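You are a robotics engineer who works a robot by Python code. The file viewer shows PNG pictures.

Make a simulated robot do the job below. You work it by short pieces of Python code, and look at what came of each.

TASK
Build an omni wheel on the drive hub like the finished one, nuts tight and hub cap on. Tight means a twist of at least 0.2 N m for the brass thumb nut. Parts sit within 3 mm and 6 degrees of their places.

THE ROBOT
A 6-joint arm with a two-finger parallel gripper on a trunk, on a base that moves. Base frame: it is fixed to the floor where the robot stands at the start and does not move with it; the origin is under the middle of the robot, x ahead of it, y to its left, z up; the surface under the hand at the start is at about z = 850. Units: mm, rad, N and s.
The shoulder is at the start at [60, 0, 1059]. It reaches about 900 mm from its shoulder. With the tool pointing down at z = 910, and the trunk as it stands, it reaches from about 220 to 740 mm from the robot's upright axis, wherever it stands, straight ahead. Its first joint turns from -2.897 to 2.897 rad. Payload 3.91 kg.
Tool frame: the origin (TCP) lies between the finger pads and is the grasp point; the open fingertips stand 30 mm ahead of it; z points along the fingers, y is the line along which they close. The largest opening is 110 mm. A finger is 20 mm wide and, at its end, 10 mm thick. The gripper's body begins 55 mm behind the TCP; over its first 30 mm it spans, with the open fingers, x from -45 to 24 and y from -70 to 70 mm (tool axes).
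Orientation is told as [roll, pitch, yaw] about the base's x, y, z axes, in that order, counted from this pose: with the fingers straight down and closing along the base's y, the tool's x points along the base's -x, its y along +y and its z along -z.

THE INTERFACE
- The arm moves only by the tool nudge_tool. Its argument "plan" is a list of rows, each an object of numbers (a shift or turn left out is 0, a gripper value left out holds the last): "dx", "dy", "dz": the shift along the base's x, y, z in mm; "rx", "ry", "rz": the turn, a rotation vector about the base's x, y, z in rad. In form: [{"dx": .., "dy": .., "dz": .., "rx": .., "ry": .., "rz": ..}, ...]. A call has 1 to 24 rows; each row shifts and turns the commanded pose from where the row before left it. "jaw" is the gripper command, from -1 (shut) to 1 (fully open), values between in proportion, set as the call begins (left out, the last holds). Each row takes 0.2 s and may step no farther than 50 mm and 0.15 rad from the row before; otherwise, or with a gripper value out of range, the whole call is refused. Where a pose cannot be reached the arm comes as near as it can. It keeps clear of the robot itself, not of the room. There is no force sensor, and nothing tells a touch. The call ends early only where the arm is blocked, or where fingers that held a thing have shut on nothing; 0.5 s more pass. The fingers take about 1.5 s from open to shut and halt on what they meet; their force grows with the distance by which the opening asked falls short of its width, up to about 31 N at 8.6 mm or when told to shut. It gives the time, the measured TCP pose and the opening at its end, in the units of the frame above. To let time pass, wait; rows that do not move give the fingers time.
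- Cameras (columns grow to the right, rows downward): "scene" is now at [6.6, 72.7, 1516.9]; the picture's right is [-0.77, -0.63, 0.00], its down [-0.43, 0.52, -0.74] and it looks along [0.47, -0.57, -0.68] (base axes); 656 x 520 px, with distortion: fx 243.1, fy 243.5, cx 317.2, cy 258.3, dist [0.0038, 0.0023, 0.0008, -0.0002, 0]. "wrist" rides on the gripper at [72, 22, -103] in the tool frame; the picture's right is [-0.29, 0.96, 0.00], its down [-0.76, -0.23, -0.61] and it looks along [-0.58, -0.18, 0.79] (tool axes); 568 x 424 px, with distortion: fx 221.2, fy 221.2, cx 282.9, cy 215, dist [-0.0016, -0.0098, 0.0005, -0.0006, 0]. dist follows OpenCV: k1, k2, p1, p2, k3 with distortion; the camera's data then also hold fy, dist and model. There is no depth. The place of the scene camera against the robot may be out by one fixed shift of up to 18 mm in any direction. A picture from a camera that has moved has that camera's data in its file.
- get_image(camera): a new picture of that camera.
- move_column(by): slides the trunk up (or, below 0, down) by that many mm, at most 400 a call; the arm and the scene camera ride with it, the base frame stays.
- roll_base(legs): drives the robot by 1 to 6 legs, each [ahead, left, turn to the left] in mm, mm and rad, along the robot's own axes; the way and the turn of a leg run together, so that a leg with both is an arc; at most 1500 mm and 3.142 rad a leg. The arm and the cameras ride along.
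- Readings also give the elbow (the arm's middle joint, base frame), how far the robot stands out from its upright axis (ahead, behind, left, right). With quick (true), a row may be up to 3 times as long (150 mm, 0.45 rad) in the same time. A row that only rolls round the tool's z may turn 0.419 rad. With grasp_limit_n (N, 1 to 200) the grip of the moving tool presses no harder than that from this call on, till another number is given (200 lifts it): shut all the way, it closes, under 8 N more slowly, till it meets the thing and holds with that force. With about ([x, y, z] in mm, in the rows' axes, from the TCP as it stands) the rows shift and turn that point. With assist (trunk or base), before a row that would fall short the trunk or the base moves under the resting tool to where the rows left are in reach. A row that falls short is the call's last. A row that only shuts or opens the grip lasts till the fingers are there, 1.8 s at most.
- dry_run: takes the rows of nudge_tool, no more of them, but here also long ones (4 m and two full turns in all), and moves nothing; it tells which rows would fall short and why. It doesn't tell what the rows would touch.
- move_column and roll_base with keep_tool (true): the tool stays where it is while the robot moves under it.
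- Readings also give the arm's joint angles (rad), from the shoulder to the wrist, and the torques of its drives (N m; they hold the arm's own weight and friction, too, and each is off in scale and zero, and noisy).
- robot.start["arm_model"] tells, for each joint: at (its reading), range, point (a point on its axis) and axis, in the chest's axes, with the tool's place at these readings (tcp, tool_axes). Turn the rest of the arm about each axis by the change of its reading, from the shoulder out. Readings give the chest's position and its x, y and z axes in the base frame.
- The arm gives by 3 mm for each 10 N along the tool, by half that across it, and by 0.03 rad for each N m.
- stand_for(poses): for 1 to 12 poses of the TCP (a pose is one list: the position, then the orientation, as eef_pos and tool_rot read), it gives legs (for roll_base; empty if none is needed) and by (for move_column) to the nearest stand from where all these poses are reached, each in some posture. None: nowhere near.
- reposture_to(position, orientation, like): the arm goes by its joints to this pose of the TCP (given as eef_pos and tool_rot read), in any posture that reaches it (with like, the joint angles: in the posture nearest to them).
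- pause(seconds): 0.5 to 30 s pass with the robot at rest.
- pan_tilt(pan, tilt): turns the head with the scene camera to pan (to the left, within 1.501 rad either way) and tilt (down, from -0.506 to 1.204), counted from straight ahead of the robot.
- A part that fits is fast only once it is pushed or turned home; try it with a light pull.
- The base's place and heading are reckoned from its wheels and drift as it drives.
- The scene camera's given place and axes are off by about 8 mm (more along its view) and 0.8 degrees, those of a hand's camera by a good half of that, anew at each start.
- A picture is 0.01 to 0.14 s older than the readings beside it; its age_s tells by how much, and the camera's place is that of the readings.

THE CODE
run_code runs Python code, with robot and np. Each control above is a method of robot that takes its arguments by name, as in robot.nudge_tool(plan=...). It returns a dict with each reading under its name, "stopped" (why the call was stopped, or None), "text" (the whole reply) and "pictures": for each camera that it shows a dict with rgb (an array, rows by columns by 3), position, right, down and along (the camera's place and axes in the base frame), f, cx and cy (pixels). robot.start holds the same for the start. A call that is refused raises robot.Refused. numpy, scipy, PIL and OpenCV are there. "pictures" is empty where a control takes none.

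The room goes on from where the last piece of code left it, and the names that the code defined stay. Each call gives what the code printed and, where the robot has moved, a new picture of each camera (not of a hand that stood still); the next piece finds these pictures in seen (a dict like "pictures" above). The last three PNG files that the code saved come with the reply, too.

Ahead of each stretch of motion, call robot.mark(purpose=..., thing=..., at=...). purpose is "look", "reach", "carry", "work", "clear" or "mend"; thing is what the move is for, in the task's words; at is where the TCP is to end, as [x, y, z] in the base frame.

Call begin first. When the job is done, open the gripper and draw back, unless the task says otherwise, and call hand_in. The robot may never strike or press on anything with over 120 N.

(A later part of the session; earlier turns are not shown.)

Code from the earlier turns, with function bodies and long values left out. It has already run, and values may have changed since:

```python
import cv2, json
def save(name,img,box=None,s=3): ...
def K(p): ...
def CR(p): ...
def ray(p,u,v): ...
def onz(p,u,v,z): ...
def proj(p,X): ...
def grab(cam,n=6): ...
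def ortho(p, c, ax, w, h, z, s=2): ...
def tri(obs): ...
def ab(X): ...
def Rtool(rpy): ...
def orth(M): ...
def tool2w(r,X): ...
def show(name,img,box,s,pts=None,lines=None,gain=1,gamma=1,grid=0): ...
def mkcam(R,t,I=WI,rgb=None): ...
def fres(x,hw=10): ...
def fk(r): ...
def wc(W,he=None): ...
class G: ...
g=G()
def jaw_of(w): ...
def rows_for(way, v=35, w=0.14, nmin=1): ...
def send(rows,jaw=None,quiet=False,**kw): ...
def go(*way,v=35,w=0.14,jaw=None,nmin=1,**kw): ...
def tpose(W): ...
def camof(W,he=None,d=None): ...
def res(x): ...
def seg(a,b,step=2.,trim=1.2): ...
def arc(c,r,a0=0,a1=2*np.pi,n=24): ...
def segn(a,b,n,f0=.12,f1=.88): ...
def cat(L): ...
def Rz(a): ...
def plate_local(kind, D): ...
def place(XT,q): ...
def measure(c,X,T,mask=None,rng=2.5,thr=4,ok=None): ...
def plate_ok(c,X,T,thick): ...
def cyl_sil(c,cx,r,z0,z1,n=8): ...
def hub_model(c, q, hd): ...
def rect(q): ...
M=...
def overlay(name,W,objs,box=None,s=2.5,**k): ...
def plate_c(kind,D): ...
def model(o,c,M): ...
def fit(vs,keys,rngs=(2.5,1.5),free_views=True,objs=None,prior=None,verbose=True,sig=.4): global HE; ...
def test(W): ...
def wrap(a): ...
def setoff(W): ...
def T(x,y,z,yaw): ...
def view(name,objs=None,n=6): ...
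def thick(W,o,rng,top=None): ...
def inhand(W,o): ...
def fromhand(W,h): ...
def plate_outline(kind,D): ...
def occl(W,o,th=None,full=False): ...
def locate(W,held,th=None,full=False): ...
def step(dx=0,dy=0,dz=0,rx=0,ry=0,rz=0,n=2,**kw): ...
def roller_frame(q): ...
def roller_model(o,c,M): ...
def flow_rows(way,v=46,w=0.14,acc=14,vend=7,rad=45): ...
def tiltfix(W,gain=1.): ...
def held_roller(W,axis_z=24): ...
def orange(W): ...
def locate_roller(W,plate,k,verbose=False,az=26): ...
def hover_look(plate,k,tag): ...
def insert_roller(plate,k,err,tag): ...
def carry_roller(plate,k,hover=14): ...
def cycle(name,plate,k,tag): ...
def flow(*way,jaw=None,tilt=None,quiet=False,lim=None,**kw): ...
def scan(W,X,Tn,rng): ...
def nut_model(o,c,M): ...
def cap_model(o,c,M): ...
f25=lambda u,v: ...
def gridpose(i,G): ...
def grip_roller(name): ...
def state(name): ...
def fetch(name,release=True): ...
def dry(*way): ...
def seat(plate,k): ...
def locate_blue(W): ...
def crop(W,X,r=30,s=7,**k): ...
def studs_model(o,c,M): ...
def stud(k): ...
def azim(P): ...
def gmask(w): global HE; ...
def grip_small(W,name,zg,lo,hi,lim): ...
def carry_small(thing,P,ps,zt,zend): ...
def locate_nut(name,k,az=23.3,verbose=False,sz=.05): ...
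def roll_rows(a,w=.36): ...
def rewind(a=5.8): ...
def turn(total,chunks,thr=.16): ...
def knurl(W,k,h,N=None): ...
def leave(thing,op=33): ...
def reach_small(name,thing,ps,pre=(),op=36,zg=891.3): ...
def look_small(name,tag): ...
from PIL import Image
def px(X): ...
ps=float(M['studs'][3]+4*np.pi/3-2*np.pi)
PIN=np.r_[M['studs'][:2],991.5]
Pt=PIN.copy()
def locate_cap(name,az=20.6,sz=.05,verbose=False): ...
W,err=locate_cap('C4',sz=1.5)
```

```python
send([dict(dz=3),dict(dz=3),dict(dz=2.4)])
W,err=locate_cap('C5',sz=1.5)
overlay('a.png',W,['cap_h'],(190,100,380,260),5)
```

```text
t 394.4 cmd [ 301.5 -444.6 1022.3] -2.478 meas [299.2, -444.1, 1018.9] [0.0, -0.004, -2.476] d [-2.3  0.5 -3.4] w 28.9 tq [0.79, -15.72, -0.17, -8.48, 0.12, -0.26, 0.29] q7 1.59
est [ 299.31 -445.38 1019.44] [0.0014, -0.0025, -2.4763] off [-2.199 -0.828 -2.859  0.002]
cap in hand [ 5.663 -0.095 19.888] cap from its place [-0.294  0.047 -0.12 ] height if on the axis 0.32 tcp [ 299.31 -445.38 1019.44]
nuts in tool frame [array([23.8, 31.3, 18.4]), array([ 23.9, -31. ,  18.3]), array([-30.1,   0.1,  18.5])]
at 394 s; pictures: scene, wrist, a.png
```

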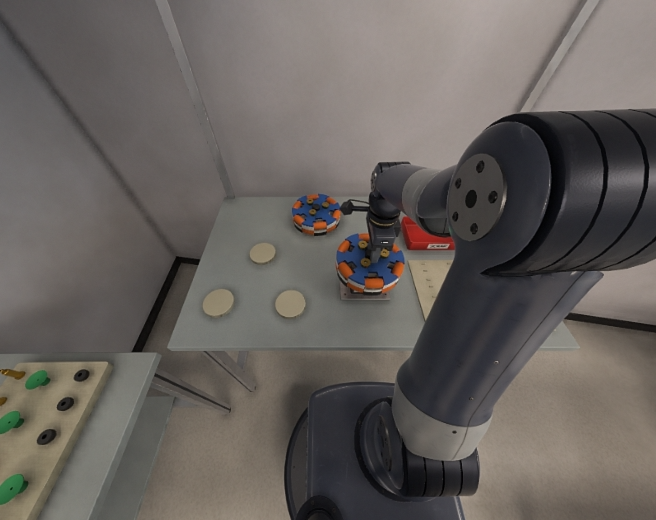

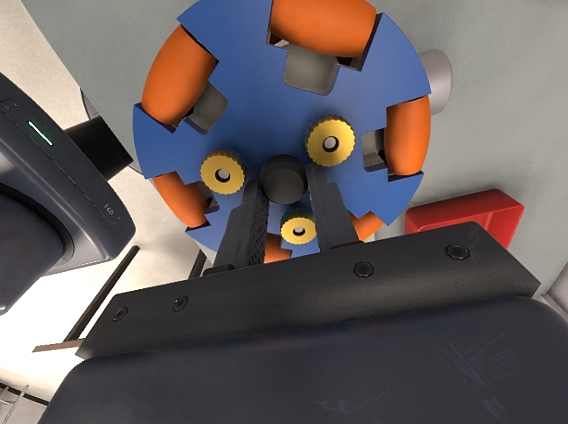

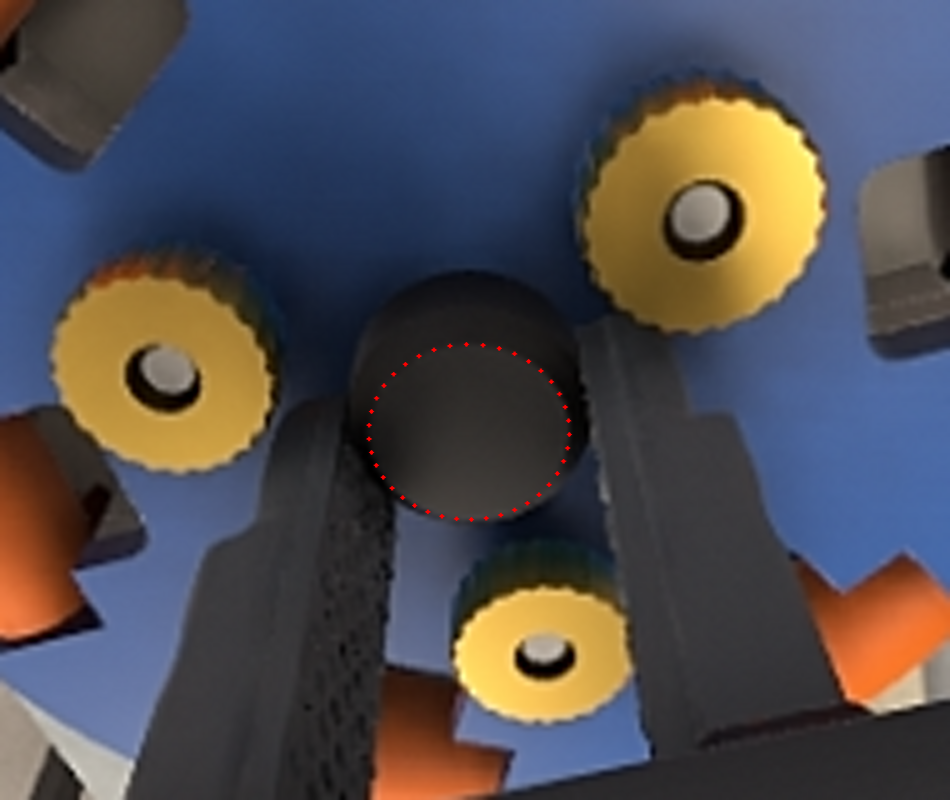

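```python
end=np.array([Pt[0]-45,Pt[1]-35,1130.])
robot.mark(purpose='clear',thing='hub cap',at=[float(x) for x in end])
send([dict(dx=-1.2,dy=-.4,dz=-1),{},{}],jaw=jaw_of(34)); assert g.r['grip_width']>32
p=g.p.copy()
send([dict(dz=5),dict(dz=10),dict(dz=16)])
flow([p[0],p[1],1085,g.yaw],[end[0],end[1],end[2],g.yaw],jaw=jaw_of(80))
W=view('End',['blue_w']); Image.fromarray(cv2.resize(W['rgb'].astype(np.uint8),None,fx=2,fy=2,interpolation=cv2.INTER_CUBIC)).save('a.png')
Se=grab('scene'); Image.fromarray(cv2.resize(Se['rgb'][170:340,260:520].astype(np.uint8),None,fx=5,fy=5,interpolation=cv2.INTER_CUBIC)).save('b.png')
```

```text
t 395.1 cmd [ 300.3 -445.  1021.3] -2.478 meas [299.6, -444.1, 1022.0] [0.0, -0.006, -2.476] d [-0.7  0.9  0.7] w 34.0 tq [1.73, -11.66, -0.17, -6.03, 0.01, 0.09, 0.26] q7 1.59
t 396.1 cmd [ 300.3 -445.  1052.3] -2.478 meas [298.4, -445.2, 1052.2] [0.0, -0.006, -2.476] d [-1.9 -0.2 -0.1] w 34.0 tq [2.15, -11.54, 0.05, -6.16, 0.03, 0.08, 0.23] q7 1.588
t 397.7 cmd [ 254.7 -480.2 1130. ] -2.478 meas [253.2, -482.0, 1130.1] [0.0, -0.002, -2.476] d [-1.5 -1.8  0.1] w 80.0 tq [1.18, -11.23, -0.22, -7.23, -0.03, 0.04, 0.28] q7 1.44
at 398 s; pictures: scene, wrist, a.png, b.png
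```

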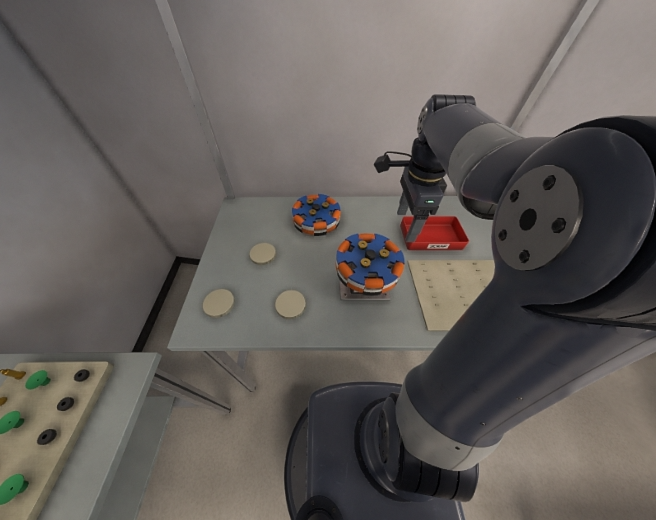

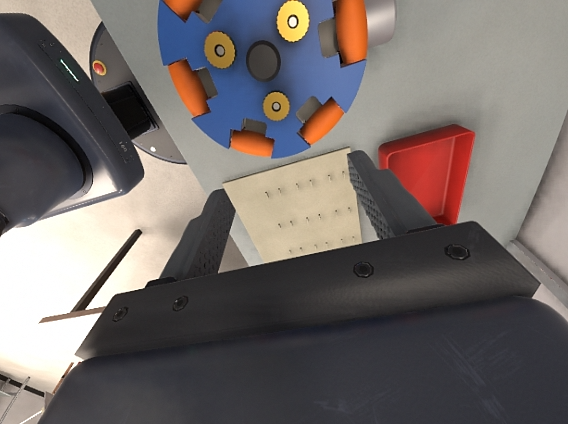

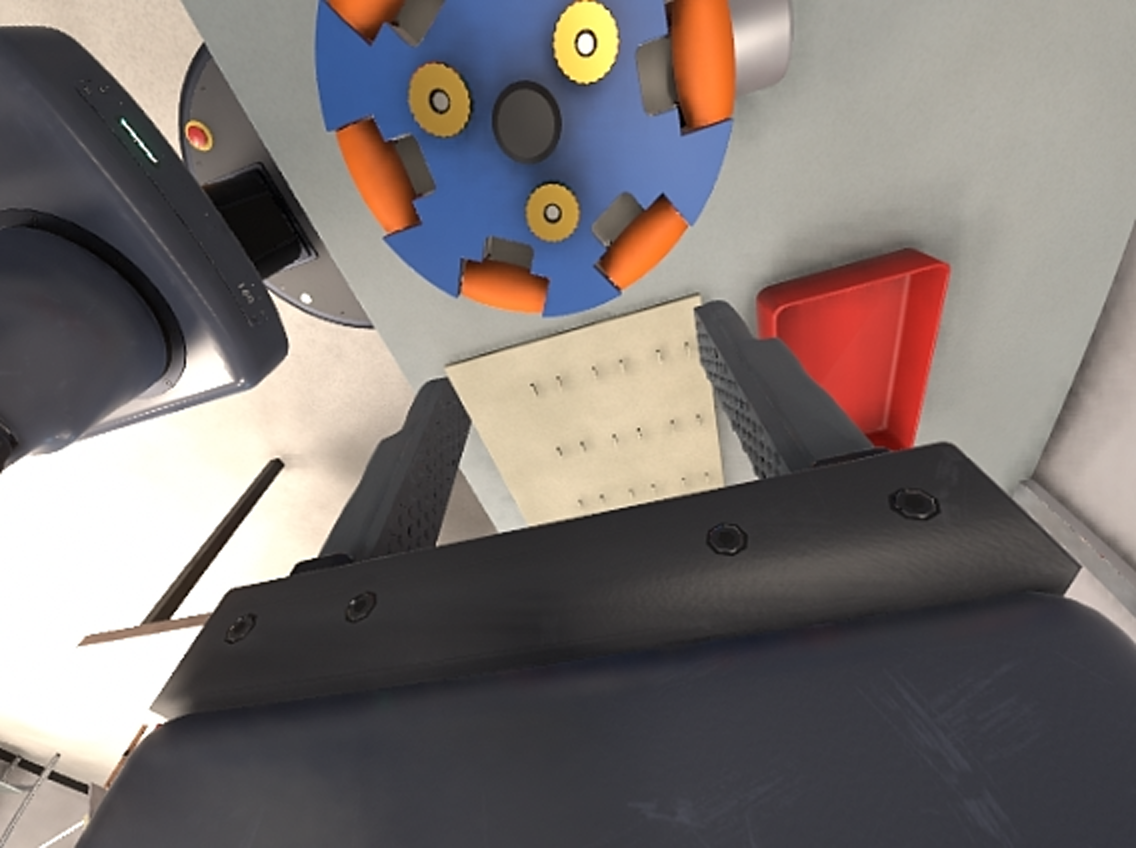

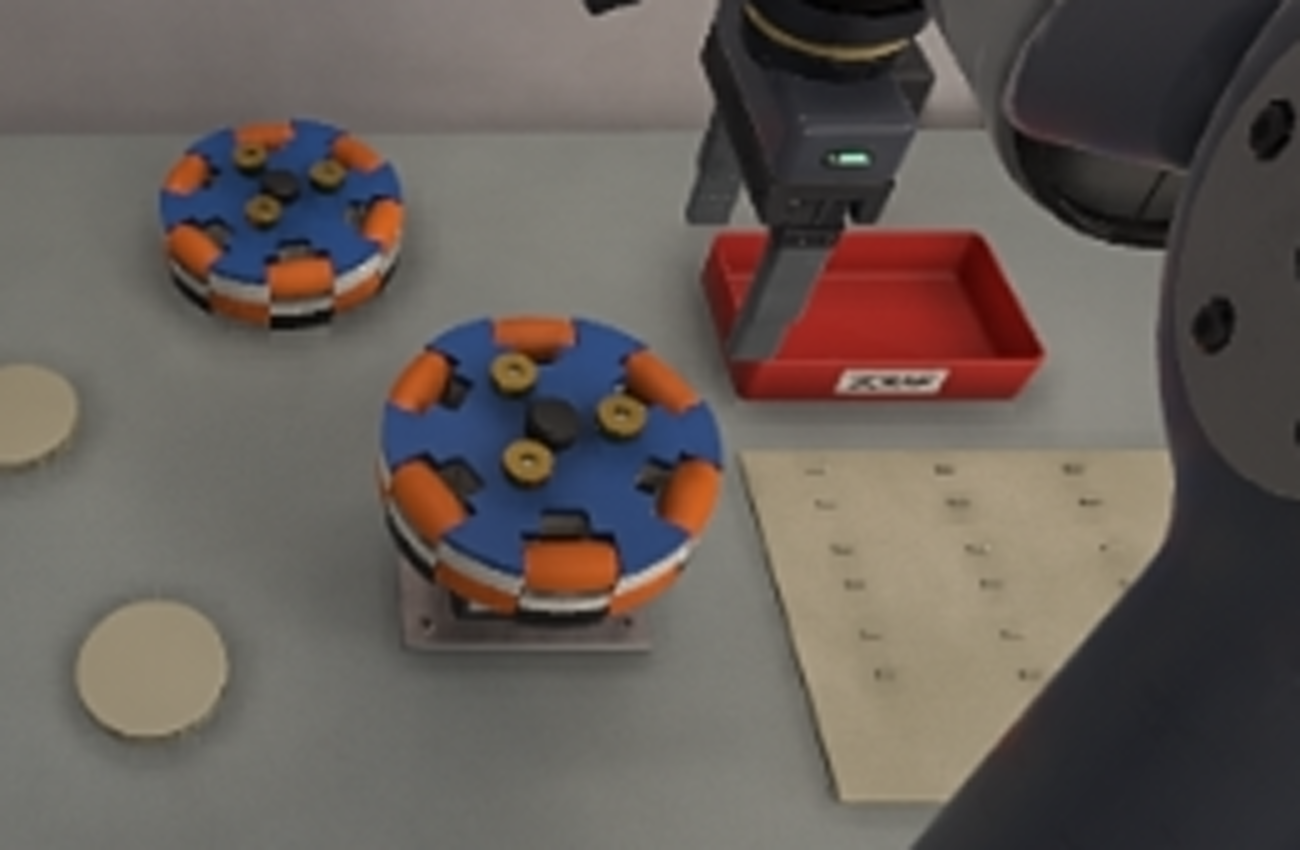

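```python
a=W['rgb'].astype(int); blue=(a[...,2]>a[...,0]+25).astype(np.uint8); W['d']=np.array([0,-.8,-.2,0,0,0])
W['mask_blue_w']=W['mask']|(cv2.dilate(blue,np.ones((7,7),np.uint8))==0)
fit(['End'],[],rngs=(4,2.5,1.2))
for k in range(3):
    n='nut_z%d'%k; M[n]=np.r_[stud(k)[:2],1000.8]
    fit(['End','C1','C5'],[n],objs=[n],rngs=(3,2,1.2),free_views=False,verbose=False)
    print(n,'off the stud',(M[n][:2]-stud(k)[:2]).round(2),'top above plate',round(M[n][2]-M['blue_w'][2],2))
M['cap_z']=np.r_[PIN[:2],999.7]
fit(['End','C5'],['cap_z'],objs=['cap_z'],rngs=(2,1.5,1.2),free_views=False,verbose=False)
print('cap',(M['cap_z'][:2]-PIN[:2]).round(2),round(M['cap_z'][2]-M['blue_w'][2],2))
overlay('a.png',W,['blue_w','cap_z','nut_z0','nut_z1','nut_z2'],(140,0,410,170),4)
```

```text
End blue_w 146 med|r| 0.13;
End [0.1383, -0.8876, 0.0972, -0.0001, 0.0004, -0.0001] +- [0.2945, 0.2871, 0.1731, 0.0017, 0.0017, 0.0016]
nut_z0 off the stud [-0.    0.04] top above plate 16.41
nut_z1 off the stud [-0.02  0.06] top above plate 16.55
nut_z2 off the stud [-0.04  0.06] top above plate 16.23
cap [0.03 0.09] 15.55
at 398 s; pictures: a.png
```

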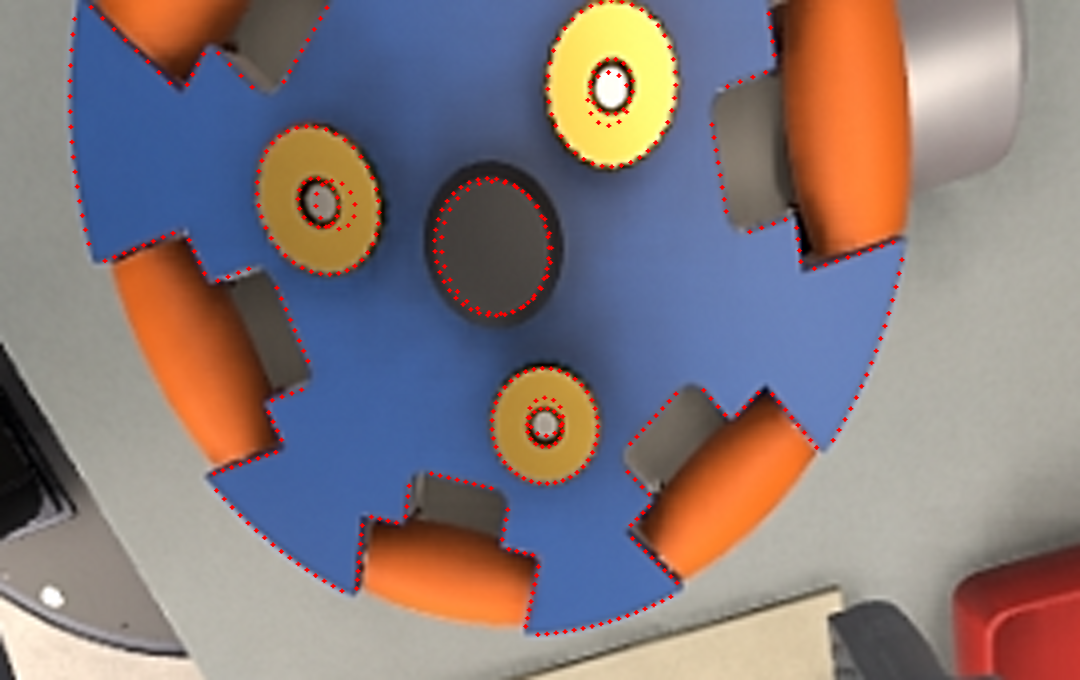

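Request:
hand_in()

```text
Handed in.
```

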